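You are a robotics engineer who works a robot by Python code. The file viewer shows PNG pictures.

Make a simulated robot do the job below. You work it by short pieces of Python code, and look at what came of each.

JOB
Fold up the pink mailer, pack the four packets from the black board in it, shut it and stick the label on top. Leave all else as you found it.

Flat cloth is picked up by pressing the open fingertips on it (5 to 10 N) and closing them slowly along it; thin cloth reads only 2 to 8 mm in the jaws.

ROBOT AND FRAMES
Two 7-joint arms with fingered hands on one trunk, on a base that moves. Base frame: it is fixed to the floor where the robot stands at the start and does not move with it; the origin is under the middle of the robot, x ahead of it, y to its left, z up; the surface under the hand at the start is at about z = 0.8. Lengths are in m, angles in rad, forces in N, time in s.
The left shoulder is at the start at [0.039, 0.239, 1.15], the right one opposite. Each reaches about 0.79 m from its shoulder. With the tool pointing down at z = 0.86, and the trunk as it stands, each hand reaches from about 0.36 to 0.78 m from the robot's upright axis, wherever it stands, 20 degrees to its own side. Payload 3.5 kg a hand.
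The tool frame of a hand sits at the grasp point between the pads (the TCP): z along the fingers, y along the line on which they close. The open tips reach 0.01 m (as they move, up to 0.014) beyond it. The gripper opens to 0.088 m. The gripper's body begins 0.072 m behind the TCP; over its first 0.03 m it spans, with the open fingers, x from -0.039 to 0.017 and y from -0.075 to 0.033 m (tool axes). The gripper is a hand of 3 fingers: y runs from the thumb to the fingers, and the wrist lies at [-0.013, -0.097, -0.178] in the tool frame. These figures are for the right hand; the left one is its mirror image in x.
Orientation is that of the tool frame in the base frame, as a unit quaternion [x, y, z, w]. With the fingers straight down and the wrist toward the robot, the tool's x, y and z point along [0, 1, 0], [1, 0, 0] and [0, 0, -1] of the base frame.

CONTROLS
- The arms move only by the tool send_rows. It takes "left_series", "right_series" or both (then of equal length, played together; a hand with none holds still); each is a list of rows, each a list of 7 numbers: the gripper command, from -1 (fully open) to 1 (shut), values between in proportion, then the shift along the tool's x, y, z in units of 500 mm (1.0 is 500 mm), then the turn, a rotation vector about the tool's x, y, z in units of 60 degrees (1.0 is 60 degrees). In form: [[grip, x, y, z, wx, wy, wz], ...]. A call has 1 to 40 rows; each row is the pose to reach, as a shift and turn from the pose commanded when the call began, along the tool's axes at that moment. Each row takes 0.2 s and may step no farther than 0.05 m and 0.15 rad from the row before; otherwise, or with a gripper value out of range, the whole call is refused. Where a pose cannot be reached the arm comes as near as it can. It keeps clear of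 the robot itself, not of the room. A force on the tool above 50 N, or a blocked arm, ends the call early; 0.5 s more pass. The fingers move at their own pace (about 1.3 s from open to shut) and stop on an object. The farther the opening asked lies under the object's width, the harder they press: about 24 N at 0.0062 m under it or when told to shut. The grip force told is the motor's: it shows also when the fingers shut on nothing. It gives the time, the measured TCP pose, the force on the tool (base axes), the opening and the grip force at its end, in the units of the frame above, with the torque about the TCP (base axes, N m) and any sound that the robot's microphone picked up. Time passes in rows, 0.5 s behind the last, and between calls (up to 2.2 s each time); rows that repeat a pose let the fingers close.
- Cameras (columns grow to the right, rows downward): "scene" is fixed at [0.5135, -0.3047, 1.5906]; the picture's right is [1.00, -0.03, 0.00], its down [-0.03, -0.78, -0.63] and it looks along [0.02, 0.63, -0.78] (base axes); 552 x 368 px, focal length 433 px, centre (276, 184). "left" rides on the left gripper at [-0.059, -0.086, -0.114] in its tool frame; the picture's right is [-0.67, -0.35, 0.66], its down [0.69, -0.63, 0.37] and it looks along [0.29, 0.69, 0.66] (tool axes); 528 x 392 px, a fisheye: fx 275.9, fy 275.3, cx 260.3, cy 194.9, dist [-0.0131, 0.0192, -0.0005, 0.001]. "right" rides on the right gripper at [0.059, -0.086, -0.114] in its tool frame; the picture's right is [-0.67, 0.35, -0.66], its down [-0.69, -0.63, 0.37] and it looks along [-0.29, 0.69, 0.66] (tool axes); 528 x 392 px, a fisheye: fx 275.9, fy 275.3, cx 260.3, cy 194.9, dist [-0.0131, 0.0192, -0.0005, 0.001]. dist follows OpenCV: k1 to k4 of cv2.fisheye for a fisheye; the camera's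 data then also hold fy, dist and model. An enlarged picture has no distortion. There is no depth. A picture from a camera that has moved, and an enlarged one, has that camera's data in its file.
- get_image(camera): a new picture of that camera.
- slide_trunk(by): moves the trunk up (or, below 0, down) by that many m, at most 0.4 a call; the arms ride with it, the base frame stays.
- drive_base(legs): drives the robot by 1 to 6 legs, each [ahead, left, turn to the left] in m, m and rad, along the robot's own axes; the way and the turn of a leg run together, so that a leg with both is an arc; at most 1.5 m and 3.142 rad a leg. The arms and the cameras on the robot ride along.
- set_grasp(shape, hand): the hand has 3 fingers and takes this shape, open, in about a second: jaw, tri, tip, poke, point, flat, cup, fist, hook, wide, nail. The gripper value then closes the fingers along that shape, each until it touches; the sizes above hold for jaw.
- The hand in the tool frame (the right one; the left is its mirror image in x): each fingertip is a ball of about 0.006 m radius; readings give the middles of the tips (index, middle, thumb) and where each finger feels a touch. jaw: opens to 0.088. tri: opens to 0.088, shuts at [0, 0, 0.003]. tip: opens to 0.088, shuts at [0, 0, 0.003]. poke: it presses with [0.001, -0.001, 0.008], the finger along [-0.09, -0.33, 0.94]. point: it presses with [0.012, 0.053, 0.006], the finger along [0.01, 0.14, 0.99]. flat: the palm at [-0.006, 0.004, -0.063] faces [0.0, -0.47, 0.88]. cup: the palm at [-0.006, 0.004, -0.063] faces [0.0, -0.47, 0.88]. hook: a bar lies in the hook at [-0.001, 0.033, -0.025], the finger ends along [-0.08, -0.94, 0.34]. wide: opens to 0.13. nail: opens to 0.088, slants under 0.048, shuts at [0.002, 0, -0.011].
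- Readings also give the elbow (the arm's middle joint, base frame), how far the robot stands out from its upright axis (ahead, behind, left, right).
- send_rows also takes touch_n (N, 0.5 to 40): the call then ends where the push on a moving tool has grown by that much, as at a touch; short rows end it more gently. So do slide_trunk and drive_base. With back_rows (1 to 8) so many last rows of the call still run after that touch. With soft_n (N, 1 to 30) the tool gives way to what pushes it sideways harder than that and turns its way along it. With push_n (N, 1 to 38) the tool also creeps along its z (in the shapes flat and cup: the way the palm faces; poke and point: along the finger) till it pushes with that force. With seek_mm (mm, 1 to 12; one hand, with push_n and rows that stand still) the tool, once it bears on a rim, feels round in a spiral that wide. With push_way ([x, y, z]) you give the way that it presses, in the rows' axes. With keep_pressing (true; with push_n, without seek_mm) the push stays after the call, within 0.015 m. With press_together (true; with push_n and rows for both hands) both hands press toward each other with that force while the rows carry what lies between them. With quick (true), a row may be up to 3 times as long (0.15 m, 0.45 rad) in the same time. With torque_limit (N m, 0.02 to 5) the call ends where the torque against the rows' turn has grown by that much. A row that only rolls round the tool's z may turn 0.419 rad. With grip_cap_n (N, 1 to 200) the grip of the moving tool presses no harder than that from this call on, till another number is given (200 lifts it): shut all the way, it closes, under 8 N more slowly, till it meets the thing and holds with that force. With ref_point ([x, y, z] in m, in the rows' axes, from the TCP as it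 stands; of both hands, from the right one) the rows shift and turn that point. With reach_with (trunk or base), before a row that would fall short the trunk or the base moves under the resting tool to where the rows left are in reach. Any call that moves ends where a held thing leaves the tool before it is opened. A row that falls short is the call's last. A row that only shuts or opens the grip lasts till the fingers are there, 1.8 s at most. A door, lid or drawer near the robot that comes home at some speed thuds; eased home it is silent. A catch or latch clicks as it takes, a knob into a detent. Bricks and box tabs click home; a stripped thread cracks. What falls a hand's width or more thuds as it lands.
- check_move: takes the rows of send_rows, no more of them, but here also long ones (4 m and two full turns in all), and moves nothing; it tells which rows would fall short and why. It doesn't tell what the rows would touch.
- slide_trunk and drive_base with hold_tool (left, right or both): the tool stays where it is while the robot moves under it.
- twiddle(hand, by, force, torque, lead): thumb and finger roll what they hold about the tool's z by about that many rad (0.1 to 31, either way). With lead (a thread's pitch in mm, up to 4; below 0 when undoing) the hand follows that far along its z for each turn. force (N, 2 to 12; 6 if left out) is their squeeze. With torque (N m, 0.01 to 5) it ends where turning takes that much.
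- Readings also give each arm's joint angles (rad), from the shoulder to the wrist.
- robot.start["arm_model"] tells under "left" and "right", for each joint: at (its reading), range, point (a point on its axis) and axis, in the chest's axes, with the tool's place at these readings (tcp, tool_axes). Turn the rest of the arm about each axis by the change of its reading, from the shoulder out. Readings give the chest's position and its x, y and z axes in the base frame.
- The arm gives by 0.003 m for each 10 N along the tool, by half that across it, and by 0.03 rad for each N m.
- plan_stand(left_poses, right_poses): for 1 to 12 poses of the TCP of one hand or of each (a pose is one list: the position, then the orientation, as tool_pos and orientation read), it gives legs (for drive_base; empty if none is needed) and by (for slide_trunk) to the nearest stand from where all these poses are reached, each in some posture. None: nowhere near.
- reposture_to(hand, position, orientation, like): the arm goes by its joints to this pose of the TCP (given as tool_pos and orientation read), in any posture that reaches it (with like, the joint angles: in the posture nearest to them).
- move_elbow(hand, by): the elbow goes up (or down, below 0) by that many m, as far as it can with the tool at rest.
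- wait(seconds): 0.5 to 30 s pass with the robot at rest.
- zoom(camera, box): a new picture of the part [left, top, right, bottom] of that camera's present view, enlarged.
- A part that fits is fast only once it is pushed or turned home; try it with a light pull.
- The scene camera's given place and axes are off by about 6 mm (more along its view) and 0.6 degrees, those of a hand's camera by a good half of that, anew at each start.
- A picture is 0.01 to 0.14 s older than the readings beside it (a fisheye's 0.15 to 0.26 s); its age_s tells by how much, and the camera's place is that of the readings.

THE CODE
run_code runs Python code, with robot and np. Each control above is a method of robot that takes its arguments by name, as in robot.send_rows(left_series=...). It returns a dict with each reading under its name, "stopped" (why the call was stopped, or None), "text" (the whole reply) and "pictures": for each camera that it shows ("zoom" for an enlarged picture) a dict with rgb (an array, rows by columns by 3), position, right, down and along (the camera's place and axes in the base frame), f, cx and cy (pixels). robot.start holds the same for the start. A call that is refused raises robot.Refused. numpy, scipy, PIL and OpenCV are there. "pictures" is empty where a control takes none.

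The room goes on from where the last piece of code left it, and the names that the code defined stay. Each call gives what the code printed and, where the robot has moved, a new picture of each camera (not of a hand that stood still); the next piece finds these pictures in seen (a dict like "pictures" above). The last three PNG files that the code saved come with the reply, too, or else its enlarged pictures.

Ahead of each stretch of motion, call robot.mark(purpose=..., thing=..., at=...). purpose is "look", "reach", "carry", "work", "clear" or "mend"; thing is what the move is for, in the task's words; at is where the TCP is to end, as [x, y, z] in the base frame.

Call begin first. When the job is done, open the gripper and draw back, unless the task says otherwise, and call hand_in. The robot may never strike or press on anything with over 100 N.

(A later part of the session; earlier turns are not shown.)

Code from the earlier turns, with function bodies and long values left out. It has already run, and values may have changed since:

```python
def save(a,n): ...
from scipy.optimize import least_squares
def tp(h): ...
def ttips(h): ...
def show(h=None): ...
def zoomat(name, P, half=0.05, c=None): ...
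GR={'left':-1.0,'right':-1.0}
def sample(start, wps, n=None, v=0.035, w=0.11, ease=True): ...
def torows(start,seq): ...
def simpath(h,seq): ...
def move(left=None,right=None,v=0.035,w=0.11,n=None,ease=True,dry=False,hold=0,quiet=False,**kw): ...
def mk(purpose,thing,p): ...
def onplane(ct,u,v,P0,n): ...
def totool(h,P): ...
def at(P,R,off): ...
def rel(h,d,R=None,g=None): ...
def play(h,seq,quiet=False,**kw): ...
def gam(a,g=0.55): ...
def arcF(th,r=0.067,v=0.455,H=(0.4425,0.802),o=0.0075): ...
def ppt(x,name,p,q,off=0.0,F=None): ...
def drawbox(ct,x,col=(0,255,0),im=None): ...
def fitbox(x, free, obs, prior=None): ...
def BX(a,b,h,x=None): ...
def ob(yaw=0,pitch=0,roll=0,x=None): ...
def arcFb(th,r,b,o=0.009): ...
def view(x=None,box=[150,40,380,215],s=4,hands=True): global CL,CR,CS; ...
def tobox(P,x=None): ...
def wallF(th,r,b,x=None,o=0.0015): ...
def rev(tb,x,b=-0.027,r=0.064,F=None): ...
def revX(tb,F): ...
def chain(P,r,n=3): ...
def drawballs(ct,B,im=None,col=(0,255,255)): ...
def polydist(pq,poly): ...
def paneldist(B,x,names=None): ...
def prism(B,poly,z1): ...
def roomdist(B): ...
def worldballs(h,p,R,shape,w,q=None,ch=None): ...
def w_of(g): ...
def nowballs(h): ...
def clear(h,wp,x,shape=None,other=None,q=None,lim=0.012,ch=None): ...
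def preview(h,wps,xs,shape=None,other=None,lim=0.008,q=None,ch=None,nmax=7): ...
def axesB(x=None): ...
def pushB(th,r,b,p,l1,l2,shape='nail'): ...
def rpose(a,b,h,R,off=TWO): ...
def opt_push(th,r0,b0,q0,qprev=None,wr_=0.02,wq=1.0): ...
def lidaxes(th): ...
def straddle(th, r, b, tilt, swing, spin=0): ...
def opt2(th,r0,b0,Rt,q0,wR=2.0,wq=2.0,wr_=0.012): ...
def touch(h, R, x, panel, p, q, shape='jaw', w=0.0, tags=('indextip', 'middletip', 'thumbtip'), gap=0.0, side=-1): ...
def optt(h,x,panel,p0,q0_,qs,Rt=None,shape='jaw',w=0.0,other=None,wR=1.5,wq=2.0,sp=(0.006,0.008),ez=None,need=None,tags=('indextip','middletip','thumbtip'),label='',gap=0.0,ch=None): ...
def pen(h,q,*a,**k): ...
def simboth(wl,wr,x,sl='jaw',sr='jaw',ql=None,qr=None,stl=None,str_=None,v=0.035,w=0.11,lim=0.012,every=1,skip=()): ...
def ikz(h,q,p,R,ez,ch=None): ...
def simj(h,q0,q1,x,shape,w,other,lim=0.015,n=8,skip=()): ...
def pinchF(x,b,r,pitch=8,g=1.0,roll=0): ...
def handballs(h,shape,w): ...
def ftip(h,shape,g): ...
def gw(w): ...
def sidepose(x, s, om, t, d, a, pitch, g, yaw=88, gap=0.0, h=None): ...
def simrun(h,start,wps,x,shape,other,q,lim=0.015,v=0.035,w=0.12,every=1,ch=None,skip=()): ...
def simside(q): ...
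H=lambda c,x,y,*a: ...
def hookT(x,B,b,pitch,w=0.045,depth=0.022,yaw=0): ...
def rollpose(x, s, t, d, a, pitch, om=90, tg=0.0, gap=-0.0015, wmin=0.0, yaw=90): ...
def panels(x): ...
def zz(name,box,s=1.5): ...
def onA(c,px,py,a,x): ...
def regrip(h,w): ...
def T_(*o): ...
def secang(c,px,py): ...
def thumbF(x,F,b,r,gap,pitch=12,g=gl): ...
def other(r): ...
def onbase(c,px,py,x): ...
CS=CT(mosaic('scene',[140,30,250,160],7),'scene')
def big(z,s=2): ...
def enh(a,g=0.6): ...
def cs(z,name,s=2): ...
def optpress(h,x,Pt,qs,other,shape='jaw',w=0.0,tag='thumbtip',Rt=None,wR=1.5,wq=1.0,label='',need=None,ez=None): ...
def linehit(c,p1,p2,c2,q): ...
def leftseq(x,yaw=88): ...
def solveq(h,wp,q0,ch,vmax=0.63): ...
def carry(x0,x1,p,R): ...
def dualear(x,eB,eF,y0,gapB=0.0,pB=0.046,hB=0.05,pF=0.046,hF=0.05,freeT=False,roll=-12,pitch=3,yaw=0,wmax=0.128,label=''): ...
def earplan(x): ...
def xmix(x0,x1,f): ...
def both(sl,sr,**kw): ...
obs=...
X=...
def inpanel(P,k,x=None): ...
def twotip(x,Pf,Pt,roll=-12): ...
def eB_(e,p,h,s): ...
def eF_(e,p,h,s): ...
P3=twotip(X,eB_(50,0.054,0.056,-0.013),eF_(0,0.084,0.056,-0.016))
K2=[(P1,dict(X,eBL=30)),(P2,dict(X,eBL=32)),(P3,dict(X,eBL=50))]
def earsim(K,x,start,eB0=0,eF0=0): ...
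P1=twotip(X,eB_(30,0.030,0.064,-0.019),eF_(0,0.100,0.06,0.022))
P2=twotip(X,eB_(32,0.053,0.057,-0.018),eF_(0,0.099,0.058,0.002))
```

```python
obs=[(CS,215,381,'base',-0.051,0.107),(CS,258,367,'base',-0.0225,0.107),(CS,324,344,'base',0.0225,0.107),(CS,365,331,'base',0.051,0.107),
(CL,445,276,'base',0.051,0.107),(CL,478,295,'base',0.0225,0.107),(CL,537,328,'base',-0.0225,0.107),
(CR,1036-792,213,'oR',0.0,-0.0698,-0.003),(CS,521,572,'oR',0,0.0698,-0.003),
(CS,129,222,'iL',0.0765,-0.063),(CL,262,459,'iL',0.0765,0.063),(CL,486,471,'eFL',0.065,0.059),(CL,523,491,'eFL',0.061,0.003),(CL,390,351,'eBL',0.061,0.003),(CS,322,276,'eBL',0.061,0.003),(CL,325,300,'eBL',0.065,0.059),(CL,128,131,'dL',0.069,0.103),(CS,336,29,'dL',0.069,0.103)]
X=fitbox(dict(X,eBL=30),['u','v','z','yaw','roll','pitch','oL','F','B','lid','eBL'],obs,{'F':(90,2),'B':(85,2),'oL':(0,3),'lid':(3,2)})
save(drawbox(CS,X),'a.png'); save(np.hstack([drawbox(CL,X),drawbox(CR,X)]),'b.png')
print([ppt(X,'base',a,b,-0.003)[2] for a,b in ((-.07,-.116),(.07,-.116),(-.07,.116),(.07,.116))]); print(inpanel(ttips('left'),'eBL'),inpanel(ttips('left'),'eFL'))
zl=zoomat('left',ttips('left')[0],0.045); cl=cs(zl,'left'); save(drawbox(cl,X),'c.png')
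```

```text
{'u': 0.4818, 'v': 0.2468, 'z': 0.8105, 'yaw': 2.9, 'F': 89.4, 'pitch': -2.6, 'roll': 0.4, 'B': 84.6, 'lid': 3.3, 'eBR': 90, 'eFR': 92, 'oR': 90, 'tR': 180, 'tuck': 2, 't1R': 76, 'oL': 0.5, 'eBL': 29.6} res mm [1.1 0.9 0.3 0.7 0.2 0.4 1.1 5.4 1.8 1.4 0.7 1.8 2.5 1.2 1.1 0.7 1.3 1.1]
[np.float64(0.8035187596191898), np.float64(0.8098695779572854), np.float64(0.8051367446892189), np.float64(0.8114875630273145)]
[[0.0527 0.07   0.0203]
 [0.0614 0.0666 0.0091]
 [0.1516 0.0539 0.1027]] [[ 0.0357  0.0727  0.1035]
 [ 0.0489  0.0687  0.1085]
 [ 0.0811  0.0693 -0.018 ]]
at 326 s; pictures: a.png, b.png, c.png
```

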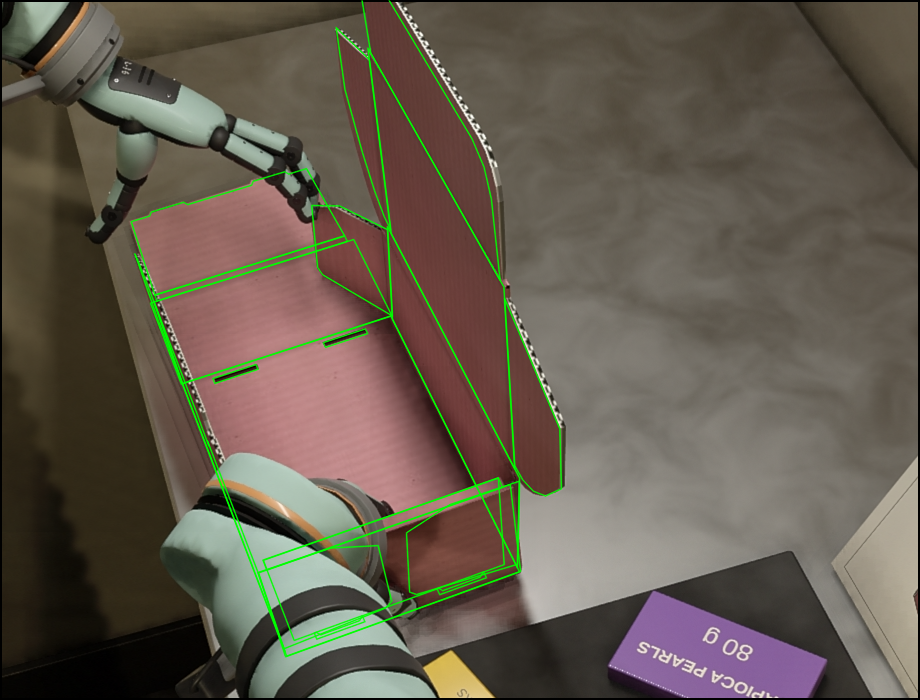

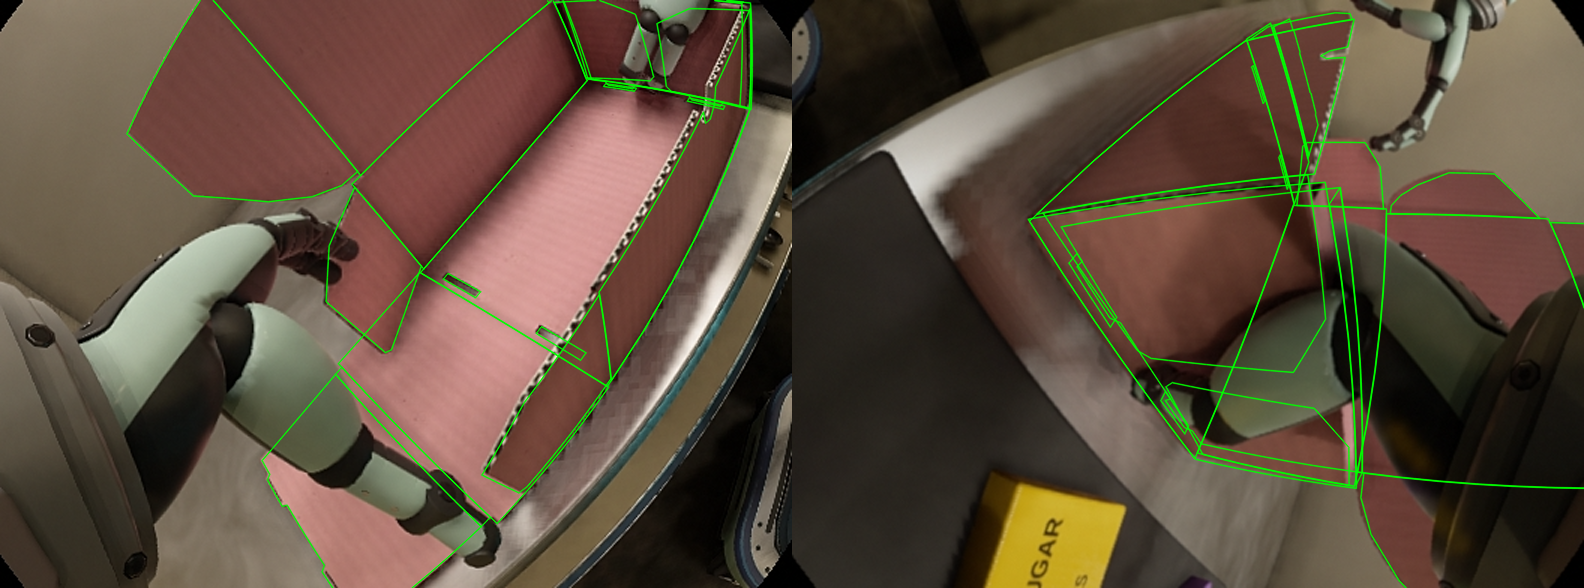

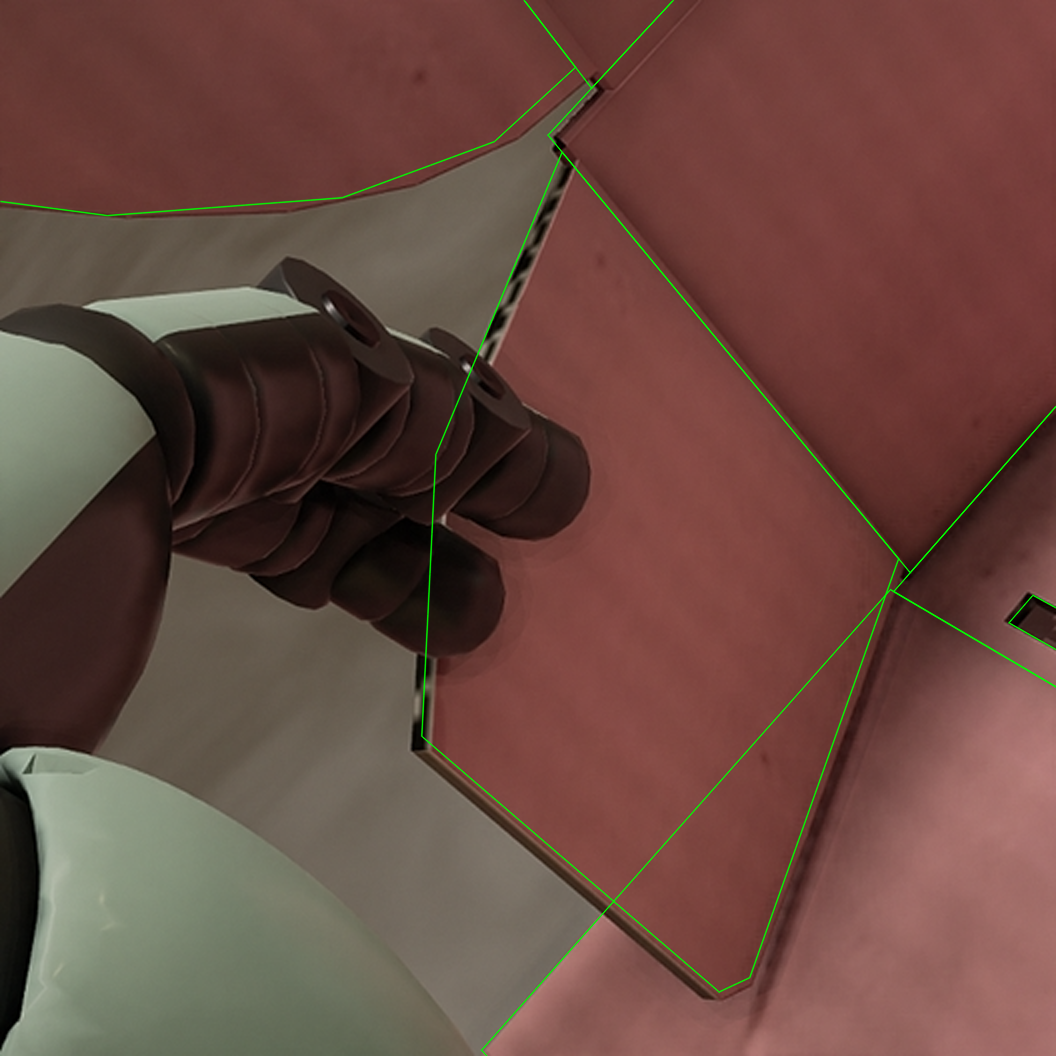

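```python
Q1=twotip(X,eB_(30,0.084,0.058,0.002),eF_(0,0.105,0.058,-0.020))
Q2=twotip(X,eB_(30,0.078,0.046,-0.022),eF_(0,0.112,0.05,0.0))
Q3=twotip(X,eB_(32,0.050,0.044,-0.018),eF_(0,0.100,0.048,0.004))
Q4=twotip(X,eB_(56,0.050,0.044,-0.014),eF_(0,0.084,0.048,-0.019))
K2=[(Q,X) for Q in (Q1,Q2,Q3,Q4)]
for eB,eF,yw in ((60,4,-8),(68,48,-5),(90,87,0),(115,113,0),(138,138,0),(156,156,0)):
    xx=dict(X,eBL=eB,eFL=eF); Pf=ppt(xx,'eBL',0.05,0.047,-0.01); Pt=ppt(xx,'eFL',0.05,0.047,-0.01)
    y=np.r_[(Pf+Pt)/2,yw,3,-12,np.linalg.norm(Pf-Pt)-0.012]
    y,wp,xx=dualear(X,eB,eF,y,yaw=yw,hB=0.047 if eB<90 else 0.052,hF=0.049 if eB<90 else 0.052,pB=0.049 if eB<90 else 0.047,pF=0.048 if eB<90 else 0.047); K2.append((wp,xx))
def earsim(K,x,start,eB0=0,eF0=0):
    seq=sample(start,[k[0] for k in K],v=0.006,w=0.04,ease=False); eB=eB0;eF=eF0
    for i,wp in enumerate(seq):
        B,T=worldballs('left',wp[0],wp[1],'wide',w_of(wp[2]))
        eB=max(eB0,eB-10)
        while paneldist(B,dict(x,eBL=eB),['eBL'])['eBL'].min()<0 and eB<175: eB+=1
        while paneldist(B,dict(x,eFL=eF),['eFL'])['eFL'].min()<0 and eF<175: eF+=1
        xx=dict(x,eBL=eB,eFL=eF); F=panels(xx); s=''
        for k,tg in (('eBL','indextip'),('eFL','thumbtip')):
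            o,d,l,n=F[k]; c=B[T==tg][-1,:3]-o; s+=' %s p%.3f h%.3f s%.3f d%.3f'%(k,c@d,c@l,c@n,paneldist(B,xx,[k])[k].min())
        if i%2==0 or i==len(seq)-1: print(i,eB,eF,s,'oth %.3f'%min(v.min() for v in paneldist(B,xx,['F','B','lid','dL','base']).values()))
earsim(K2,X,tp('left')+(GR['left'],),30)
```

```text
w 0.114 [-17.   5.]
  w 0.117 [-16.   2.]
  w 0.125 [-22.   1.]
  w 0.124 [-20.   2.]
 60 4 cost 0.1 [-0.028  0.152  0.046] [ -5.   4. -12.] 0.12 [-0.     0.049  0.047 -0.012] [-0.     0.049  0.049 -0.022]
 68 48 cost 0.1 [-0.006  0.145  0.057] [ -7.   4. -12.] 0.063 [ 0.     0.049  0.046 -0.009] [-0.     0.048  0.05  -0.01 ]
 90 87 cost 0.1 [-0.     0.123  0.062] [  1.   5. -12.] 0.039 [-0.     0.047  0.051 -0.009] [ 0.     0.047  0.053 -0.009]
 115 113 cost 0.1 [-0.     0.101  0.062] [  1.   5. -12.] 0.038 [-0.     0.047  0.051 -0.009] [ 0.     0.047  0.053 -0.009]
 138 138 cost 0.1 [-0.     0.083  0.061] [  1.   5. -12.] 0.055 [-0.     0.047  0.051 -0.009] [ 0.     0.047  0.053 -0.01 ]
 156 156 cost 0.0 [-0.     0.071  0.06 ] [  0.   4. -12.] 0.077 [-0.     0.047  0.051 -0.009] [ 0.     0.047  0.053 -0.009]
0 30 0  eBL p0.058 h0.067 s0.016 d0.002 eFL p0.086 h0.067 s-0.020 d0.022 oth 0.046
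2 30 0  eBL p0.069 h0.063 s0.011 d0.007 eFL p0.096 h0.062 s-0.020 d0.029 oth 0.054
4 30 0  eBL p0.079 h0.059 s0.006 d0.009 eFL p0.105 h0.058 s-0.019 d0.037 oth 0.062
6 30 0  eBL p0.077 h0.053 s-0.006 d0.006 eFL p0.109 h0.054 s-0.010 d0.038 oth 0.060
8 30 0  eBL p0.074 h0.047 s-0.017 d0.011 eFL p0.112 h0.050 s-0.000 d0.041 oth 0.059
10 30 0  eBL p0.059 h0.046 s-0.014 d0.000 eFL p0.105 h0.049 s0.002 d0.034 oth 0.050
12 39 0  eBL p0.045 h0.045 s-0.016 d0.001 eFL p0.099 h0.048 s0.002 d0.027 oth 0.042
14 49 0  eBL p0.045 h0.045 s-0.013 d0.001 eFL p0.092 h0.048 s-0.008 d0.020 oth 0.041
16 59 0  eBL p0.048 h0.045 s-0.011 d0.001 eFL p0.084 h0.048 s-0.018 d0.013 oth 0.043
18 59 0  eBL p0.047 h0.045 s-0.011 d0.000 eFL p0.074 h0.047 s-0.020 d0.006 oth 0.043
20 59 0  eBL p0.047 h0.045 s-0.012 d0.000 eFL p0.064 h0.046 s-0.021 d0.001 oth 0.043
22 60 3  eBL p0.047 h0.045 s-0.013 d0.001 eFL p0.053 h0.046 s-0.024 d0.001 oth 0.043
24 61 16  eBL p0.047 h0.043 s-0.011 d0.000 eFL p0.042 h0.044 s-0.022 d0.000 oth 0.041
26 66 36  eBL p0.048 h0.042 s-0.010 d0.001 eFL p0.042 h0.044 s-0.013 d0.000 oth 0.037
28 72 55  eBL p0.048 h0.045 s-0.009 d0.000 eFL p0.045 h0.047 s-0.009 d0.000 oth 0.039
30 83 76  eBL p0.047 h0.048 s-0.009 d0.000 eFL p0.045 h0.049 s-0.009 d0.000 oth 0.037
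32 95 93  eBL p0.047 h0.049 s-0.009 d0.000 eFL p0.046 h0.051 s-0.010 d0.001 oth 0.037
34 109 107  eBL p0.047 h0.049 s-0.009 d0.000 eFL p0.046 h0.050 s-0.009 d0.000 oth 0.036
36 123 122  eBL p0.047 h0.049 s-0.009 d0.000 eFL p0.046 h0.050 s-0.009 d0.000 oth 0.034
38 138 138  eBL p0.049 h0.049 s-0.010 d0.001 eFL p0.047 h0.050 s-0.010 d0.001 oth 0.031
40 156 156  eBL p0.050 h0.050 s-0.009 d0.000 eFL p0.047 h0.050 s-0.009 d0.000 oth 0.022
at 326 s; pictures: none, as the robot has not moved
```

```python
mk('mend','left ears of the pink mailer',Q4[0])
r=move(left=[Q1,Q2,Q3,Q4],v=0.014)
show('right'); X['eBL']=59; view(X,box=[130,50,360,225])
```

```text
9 rows
left p [0.4461 0.4136 0.8499] y [ 0.956 -0.29   0.037] z [-0.026 -0.209 -0.978] F [0.4 0.7 0. ] w 0.1257 gf 0.1 elb [0.098 0.595 1.068] q [ 0.68  0.92 -0.89  1.73  1.34 -0.86  0.44]
t 327.9 stopped None chest z 1.2134
   ['left_touch: [[-0.0111, 0.0604, -0.027], -, -]', 'right_touch: [[0.0041, 0.0053, 0.0024], [-0.0102, 0.0057, 0.0025], [0.0036, -0.0049, 0.0012]]', "left joints allow a turn about the tool's z of: [4.189, -1.92]"]
right p [0.4898 0.1395 0.8205] y [ 0.021  0.998 -0.06 ] z [ 0.475 -0.062 -0.878] F [-0.1  0.4  3.8] w 0.0099 gf 24.1 elb [ 0.412 -0.222  1.08 ] q [ 0.81  0.9  -1.32  2.    0.54 -0.96  0.51]
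t 327.9 stopped None chest z 1.2134
at 328 s; pictures: scene, left, a.png, b.png
```

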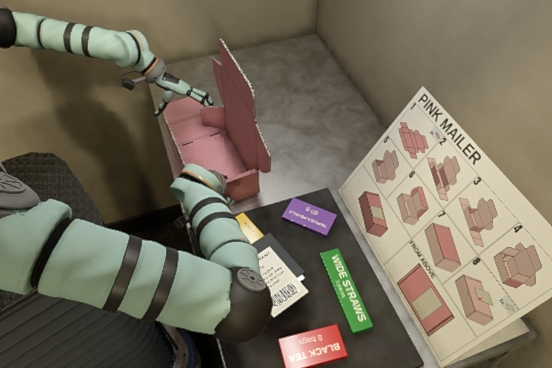

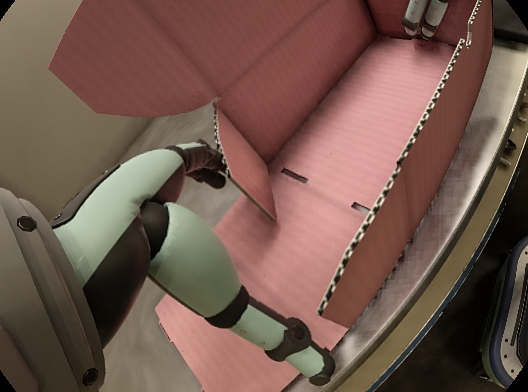

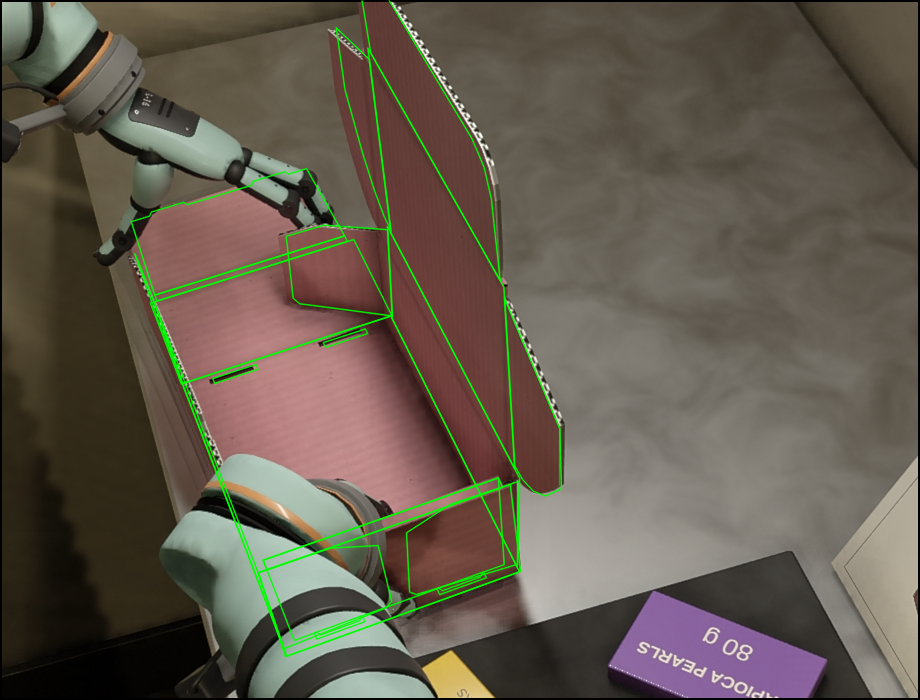

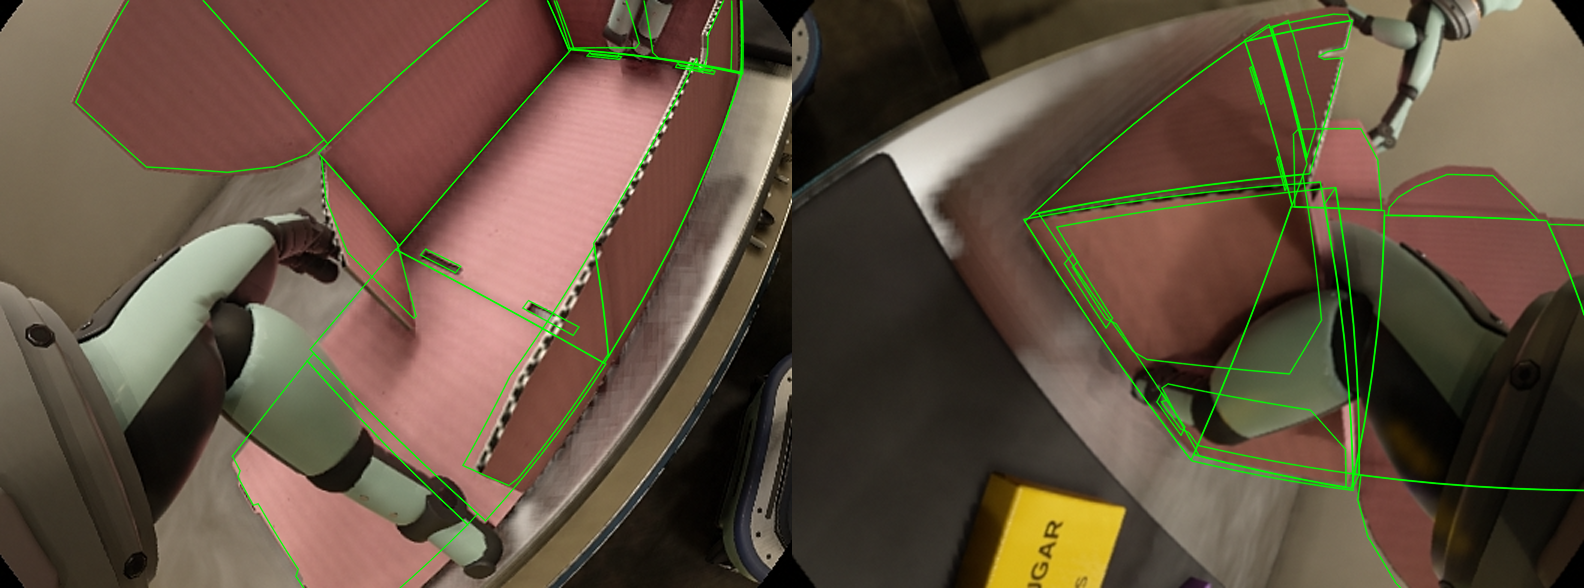

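```python
X.update(u=0.4797,yaw=3.7,F=89)
Q5=twotip(X,eB_(65,0.050,0.047,-0.012),eF_(0,0.072,0.053,-0.021))
K2=[(Q5,X)]
for eB,eF,yw in ((66,4,-8),(72,48,-5),(92,90,0),(115,113,0),(138,138,0),(156,156,0)):
    xx=dict(X,eBL=eB,eFL=eF); Pf=ppt(xx,'eBL',0.05,0.047,-0.01); Pt=ppt(xx,'eFL',0.05,0.047,-0.01)
    y=np.r_[(Pf+Pt)/2,yw,3,-12,np.linalg.norm(Pf-Pt)-0.012]
    y,wp,xx=dualear(X,eB,eF,y,yaw=yw,hB=0.048 if eB<90 else 0.052,hF=0.051 if eB<90 else 0.052,pB=0.049 if eB<90 else 0.047,pF=0.048 if eB<90 else 0.047); K2.append((wp,xx))
mk('work','left ears of the pink mailer',K2[3][0][0])
r=move(left=[k[0] for k in K2[:4]],v=0.007)
show('right'); X.update(eBL=92,eFL=90); view(X,box=[130,50,360,225])
```

```text
w 0.120 [-19.   2.]
 66 4 cost 0.0 [-0.029  0.149  0.049] [ -8.   4. -12.] 0.115 [-0.     0.049  0.048 -0.011] [-0.     0.048  0.051 -0.02 ]
 72 48 cost 0.2 [-0.008  0.143  0.059] [ -9.   3. -12.] 0.063 [ 0.     0.049  0.048 -0.009] [-0.     0.047  0.051 -0.01 ]
 92 90 cost 0.1 [-0.     0.12   0.062] [  2.   5. -12.] 0.038 [-0.     0.047  0.051 -0.009] [ 0.     0.047  0.053 -0.009]
 115 113 cost 0.1 [-0.     0.101  0.062] [  1.   5. -12.] 0.038 [-0.     0.047  0.051 -0.009] [ 0.     0.047  0.053 -0.009]
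 138 138 cost 0.1 [-0.001  0.083  0.061] [  1.   5. -12.] 0.055 [-0.     0.047  0.051 -0.009] [ 0.     0.047  0.053 -0.009]
 156 156 cost 0.0 [-0.001  0.071  0.061] [  0.   4. -12.] 0.078 [-0.     0.047  0.051 -0.009] [ 0.     0.047  0.053 -0.009]
12 rows
left p [0.4716 0.3672 0.865 ] y [0.991 0.107 0.079] z [ 0.099 -0.199 -0.975] F [-1.1  3.5  0.4] w 0.0384 gf 0.2 elb [0.11  0.556 1.02 ] q [ 0.6   0.71 -0.79  1.87  0.81 -1.19  1.22]
t 330.8 stopped None chest z 1.2146
   ['left_touch: [-, [0.0044, 0.0351, -0.0124], [-0.0034, -0.0274, 0.0044]]', 'right_touch: [[0.0041, 0.0042, 0.0021], [-0.0088, 0.0029, 0.0023], [0.0048, -0.0053, 0.0018]]', "left joints allow a turn about the tool's z of: [0.698, -1.571]"]
right p [0.4913 0.1382 0.8197] y [ 0.023  0.998 -0.059] z [ 0.476 -0.063 -0.877] F [ 0.7 -4.6  2.7] w 0.0084 gf 24.2 elb [ 0.416 -0.22   1.075] q [ 0.81  0.9  -1.32  2.    0.54 -0.96  0.5 ]
t 330.8 stopped None chest z 1.2146
at 331 s; pictures: scene, left, a.png, b.png
```

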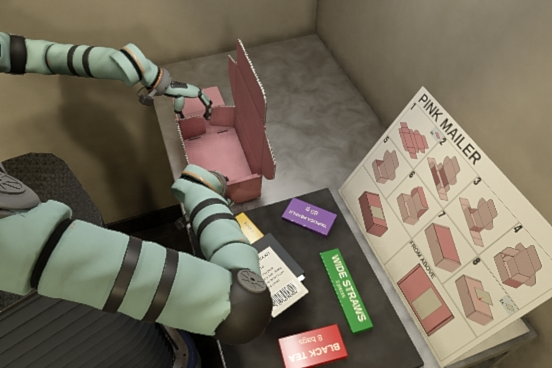

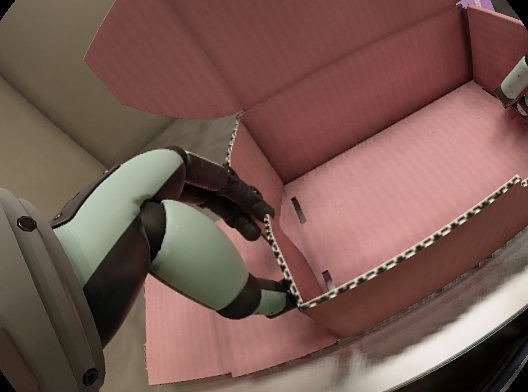

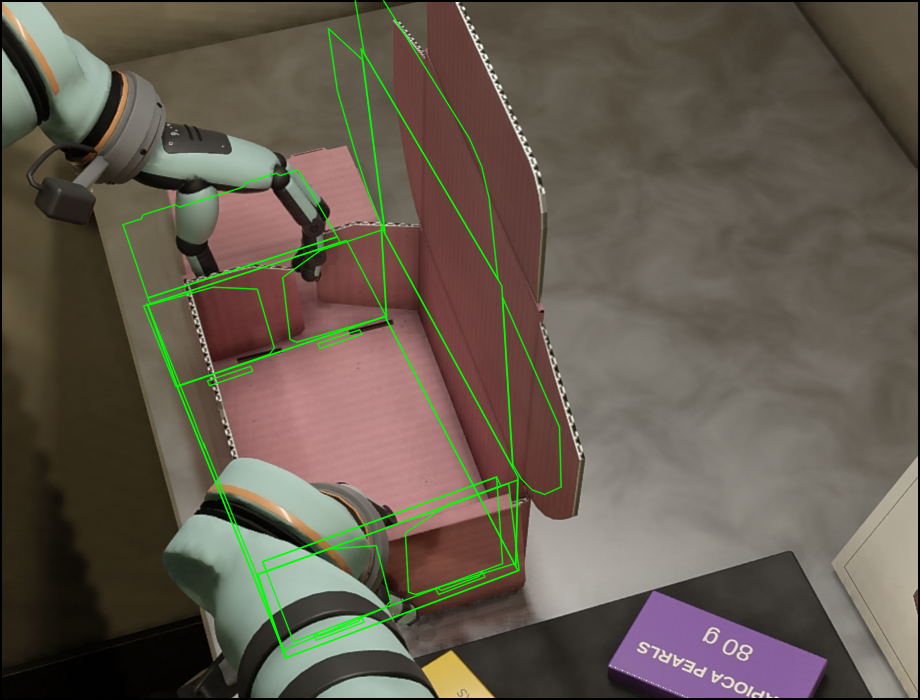

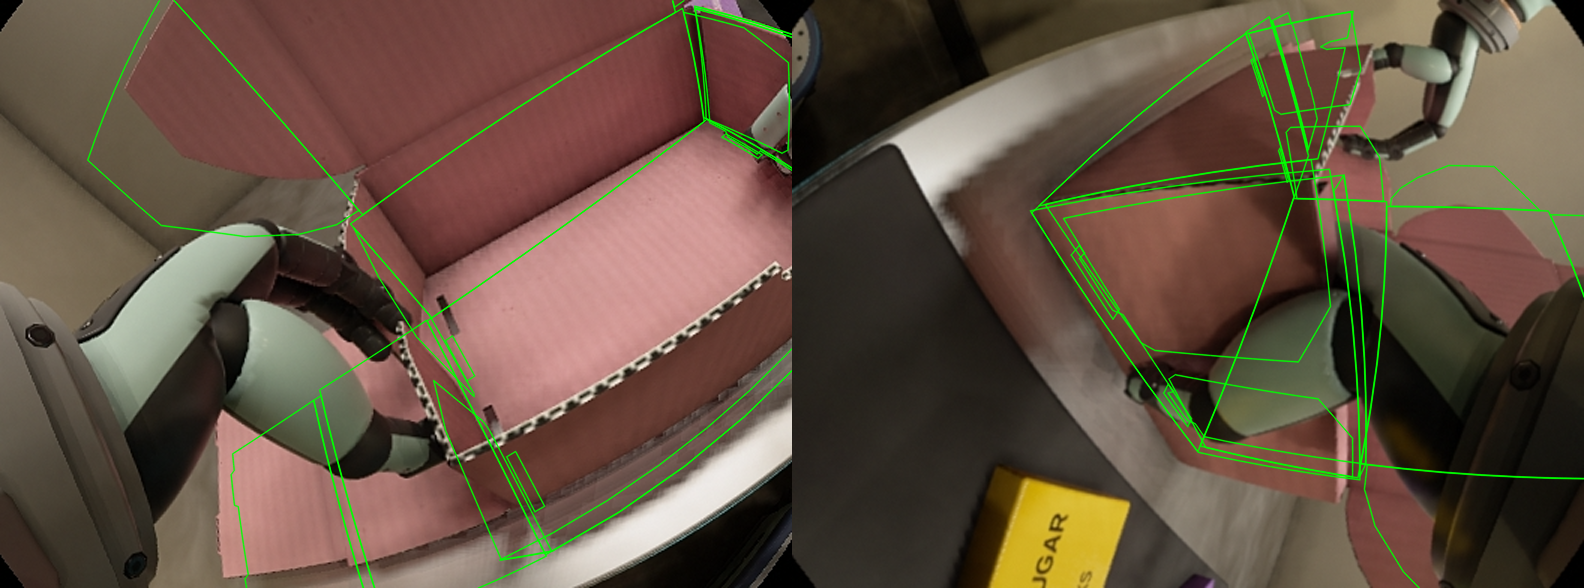

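```python
obs=[(CS,238,361,'base',-0.051,0.107),(CS,281,351,'base',-0.0225,0.107),(CS,349,333,'base',0.0225,0.107),(CS,393,323,'base',0.051,0.107),
(CL,440,297,'base',0.051,0.107),(CL,456,335,'base',0.0225,0.107),(CL,488,407,'base',-0.0225,0.107),(CL,427,276,'base',0.0698,0.11),(CS,420,309,'base',0.0698,0.11),
(CR,1043-792,203,'oR',0.0,-0.0698,-0.003),(CS,526,586,'oR',0,0.0698,-0.003),
(CS,347,147,'iL',0.0765,0.063),(CL,223,576,'iL',0.0765,-0.063),(CL,402,324,'eFL',0.065,0.059),(CS,300,335,'eFL',0.061,0.003),(CS,321,303,'eBL',0.061,0.003),(CL,124,88,'dL',0.069,0.103),(CS,394,19,'dL',0.069,0.103),(CL,452,462,'F',0.0763,0.11),(CS,188,282,'F',0.0763,0.11)]
X=fitbox(dict(X,eBL=55),['u','v','z','yaw','roll','pitch','oL','F','B','lid','eBL','eFL'],obs,{'F':(90,2),'B':(85,2),'oL':(0,3),'lid':(3,2)})
save(drawbox(CS,X),'a.png'); save(np.hstack([drawbox(CL,X),drawbox(CR,X)]),'b.png')
print([ppt(X,'base',a,b,-0.003)[2] for a,b in ((-.07,-.116),(.07,-.116),(-.07,.116),(.07,.116))]); print(inpanel(ttips('left'),'eBL'),inpanel(ttips('left'),'eFL'))
zl=zoomat('left',ttips('left')[0],0.045); cl=cs(zl,'left'); save(drawbox(cl,X),'c.png')
```

```text
{'u': 0.4906, 'v': 0.2442, 'z': 0.8148, 'yaw': -1.6, 'F': 92.3, 'pitch': -2.0, 'roll': 3.1, 'B': 82.8, 'lid': 2.2, 'eBR': 90, 'eFR': 92, 'oR': 90, 'tR': 180, 'tuck': 2, 't1R': 76, 'oL': 0.8, 'eBL': 73.4, 'eFL': 84.6} res mm [0.8 0.6 0.8 1.1 0.6 0.8 0.9 0.6 1.1 3.9 1.1 1.2 1.2 0.5 1.  2.2 0.7 1.5 0.9 1.7]
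[np.float64(0.8030939291870907), np.float64(0.8079798587254408), np.float64(0.8156325709419618), np.float64(0.8205185004803119)]
[[ 0.0695  0.0352  0.0064]
 [ 0.0784  0.0309 -0.0029]
 [ 0.1197  0.0262  0.0238]] [[ 0.0753  0.0465 -0.0066]
 [ 0.0701  0.0427 -0.0187]
 [ 0.0217  0.042  -0.0094]]
at 331 s; pictures: a.png, b.png, c.png
```

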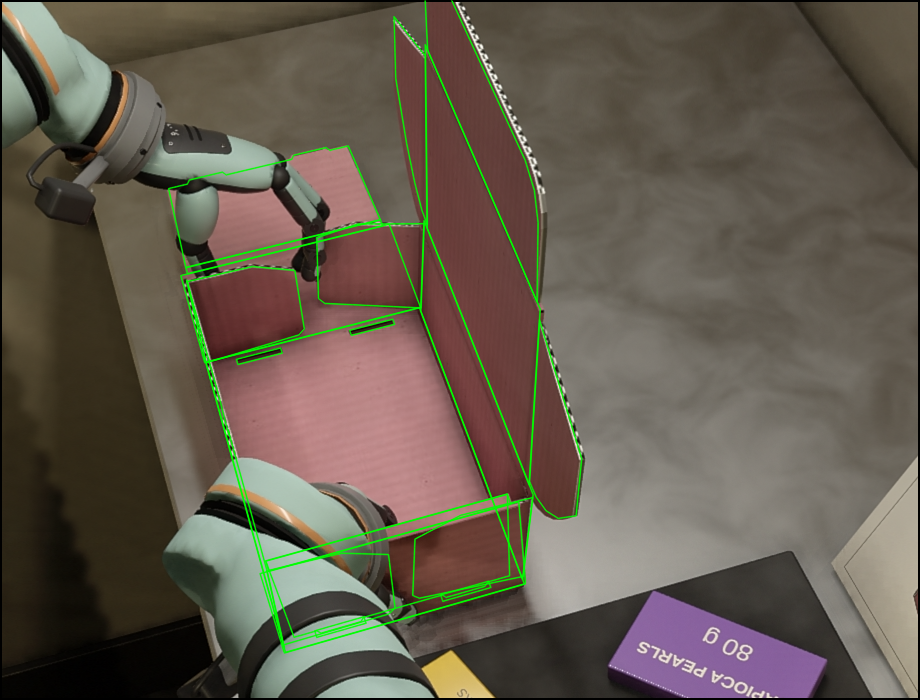

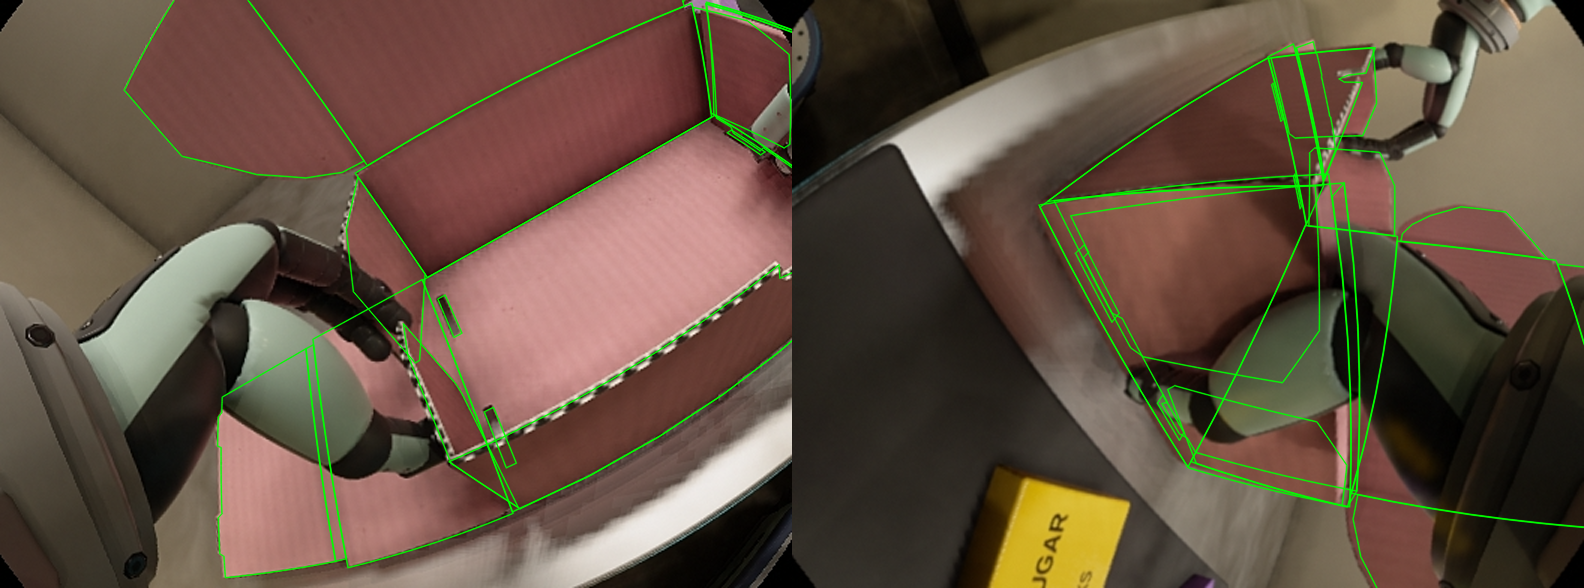

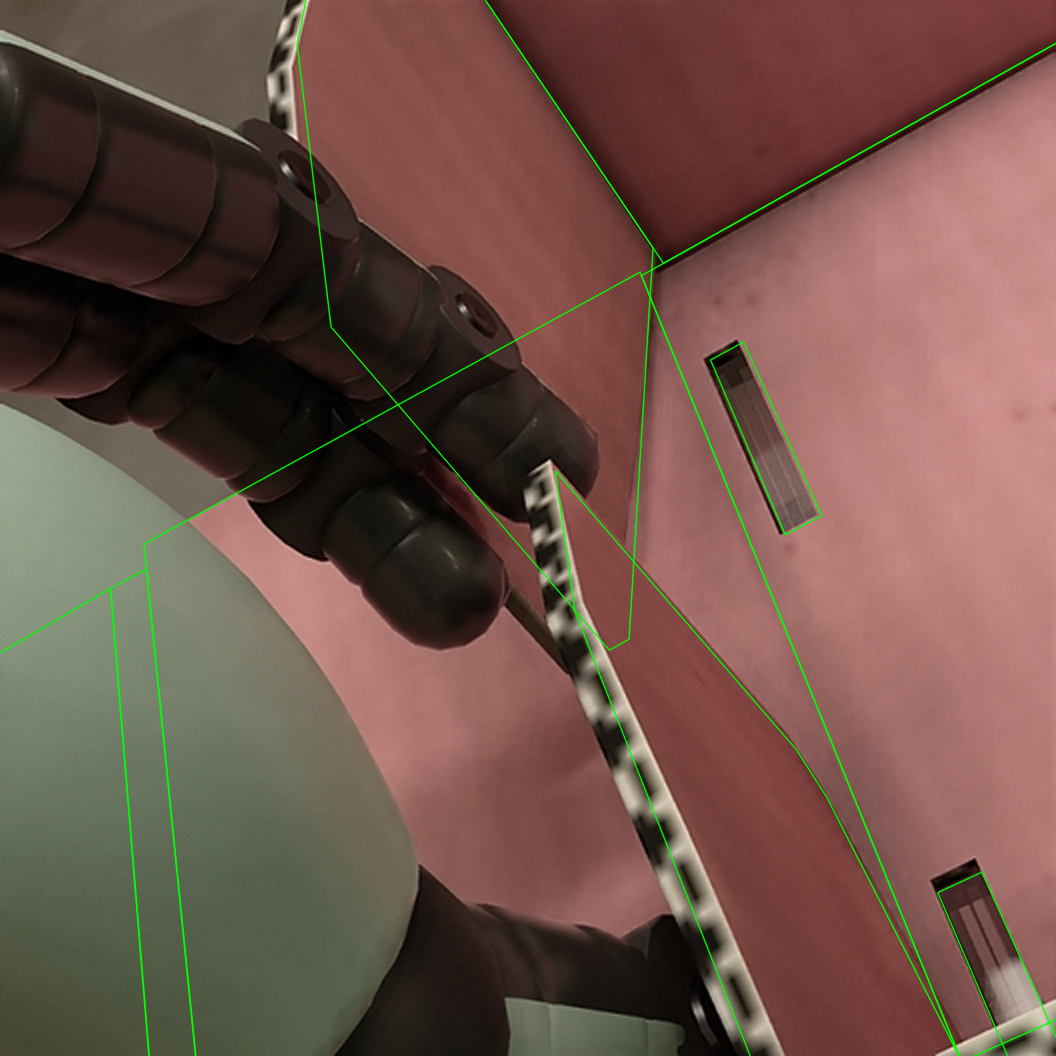

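```python
At,Bt=panels(dict(X,roll=0,pitch=0))['base'][1:3]; p,R=tp('left')
R1=(p+0.028*Bt-0.004*At+[0,0,0.002],R,gw(0.038)); R2=(p+0.058*Bt+0.006*At+[0,0,0.002],ob(0,4,-12),gw(0.05))
Xs=dict(X,roll=1,z=0.811)
R3=twotip(Xs,ppt(dict(Xs,eBL=37),'eBL',0.058,0.05,-0.030),ppt(dict(Xs,eFL=42),'eFL',0.058,0.05,-0.028))
for wp in (R1,R2,R3): print(np.round(tobox(wp[0]),3),clear('left',wp,dict(Xs,eBL=37,eFL=42),'wide',None,None,0.02)[2][:4])
seq=sample(R2,[R3],v=0.005,ease=False); print([clear('left',wp,dict(Xs,eBL=37,eFL=42),'wide',None,None,0.02)[2][:1] for wp in seq])
```

```text
w 0.103 [-1.  4.]
[-0.026  0.15   0.064] [(2, 'thumbtip', 'eFL'), (5, 'thumb', 'eFL'), (18, 'middletip', 'eFL'), (20, 'indextip', 'eFL')]
[-0.016  0.18   0.064] [(20, 'indextip', 'eBL')]
[0.006 0.17  0.058] [(12, 'index', 'eBL'), (16, 'indextip', 'eBL'), (17, 'thumb', 'eFL'), (18, 'thumbtip', 'eFL')]
[[(13, 'indextip', 'eBL')], [(6, 'indextip', 'eBL')], [(3, 'indextip', 'eBL')], [(5, 'index', 'eBL')], [(9, 'index', 'eBL')], [(12, 'index', 'eBL')]]
at 331 s; pictures: none, as the robot has not moved
```

```python
R2=(R2[0]+0.004*Bt,R2[1],R2[2]); R2b=(R3[0]+0.012*Bt,R3[1],R3[2])
mk('mend','left ears of the pink mailer',R3[0])
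r=move(left=[R1,R2,R2b,R3],v=0.014)
show('right'); X=dict(Xs,eBL=37,eFL=42); view(X,box=[130,50,360,225])
```

```text
9 rows
left p [0.5015 0.4136 0.862 ] y [ 0.998 -0.023  0.061] z [ 0.054 -0.215 -0.975] F [ 0.1 -0.   0.2] w 0.1052 gf 0.1 elb [0.127 0.574 1.054] q [ 0.73  0.79 -0.84  1.65  1.08 -0.95  0.85]
t 333.5 stopped None chest z 1.2156
   ['right_touch: [[0.0035, 0.0039, 0.0021], [-0.0095, 0.0035, 0.0024], [0.0043, -0.0048, 0.0016]]', "left joints allow a turn about the tool's z of: [1.92, -2.269]"]
right p [0.4893 0.1394 0.8203] y [ 0.025  0.998 -0.06 ] z [ 0.473 -0.065 -0.879] F [0.5 0.8 2.5] w 0.0084 gf 24.0 elb [ 0.414 -0.223  1.075] q [ 0.81  0.89 -1.32  2.    0.55 -0.97  0.51]
t 333.5 stopped None chest z 1.2156
at 333 s; pictures: scene, left, a.png, b.png
```

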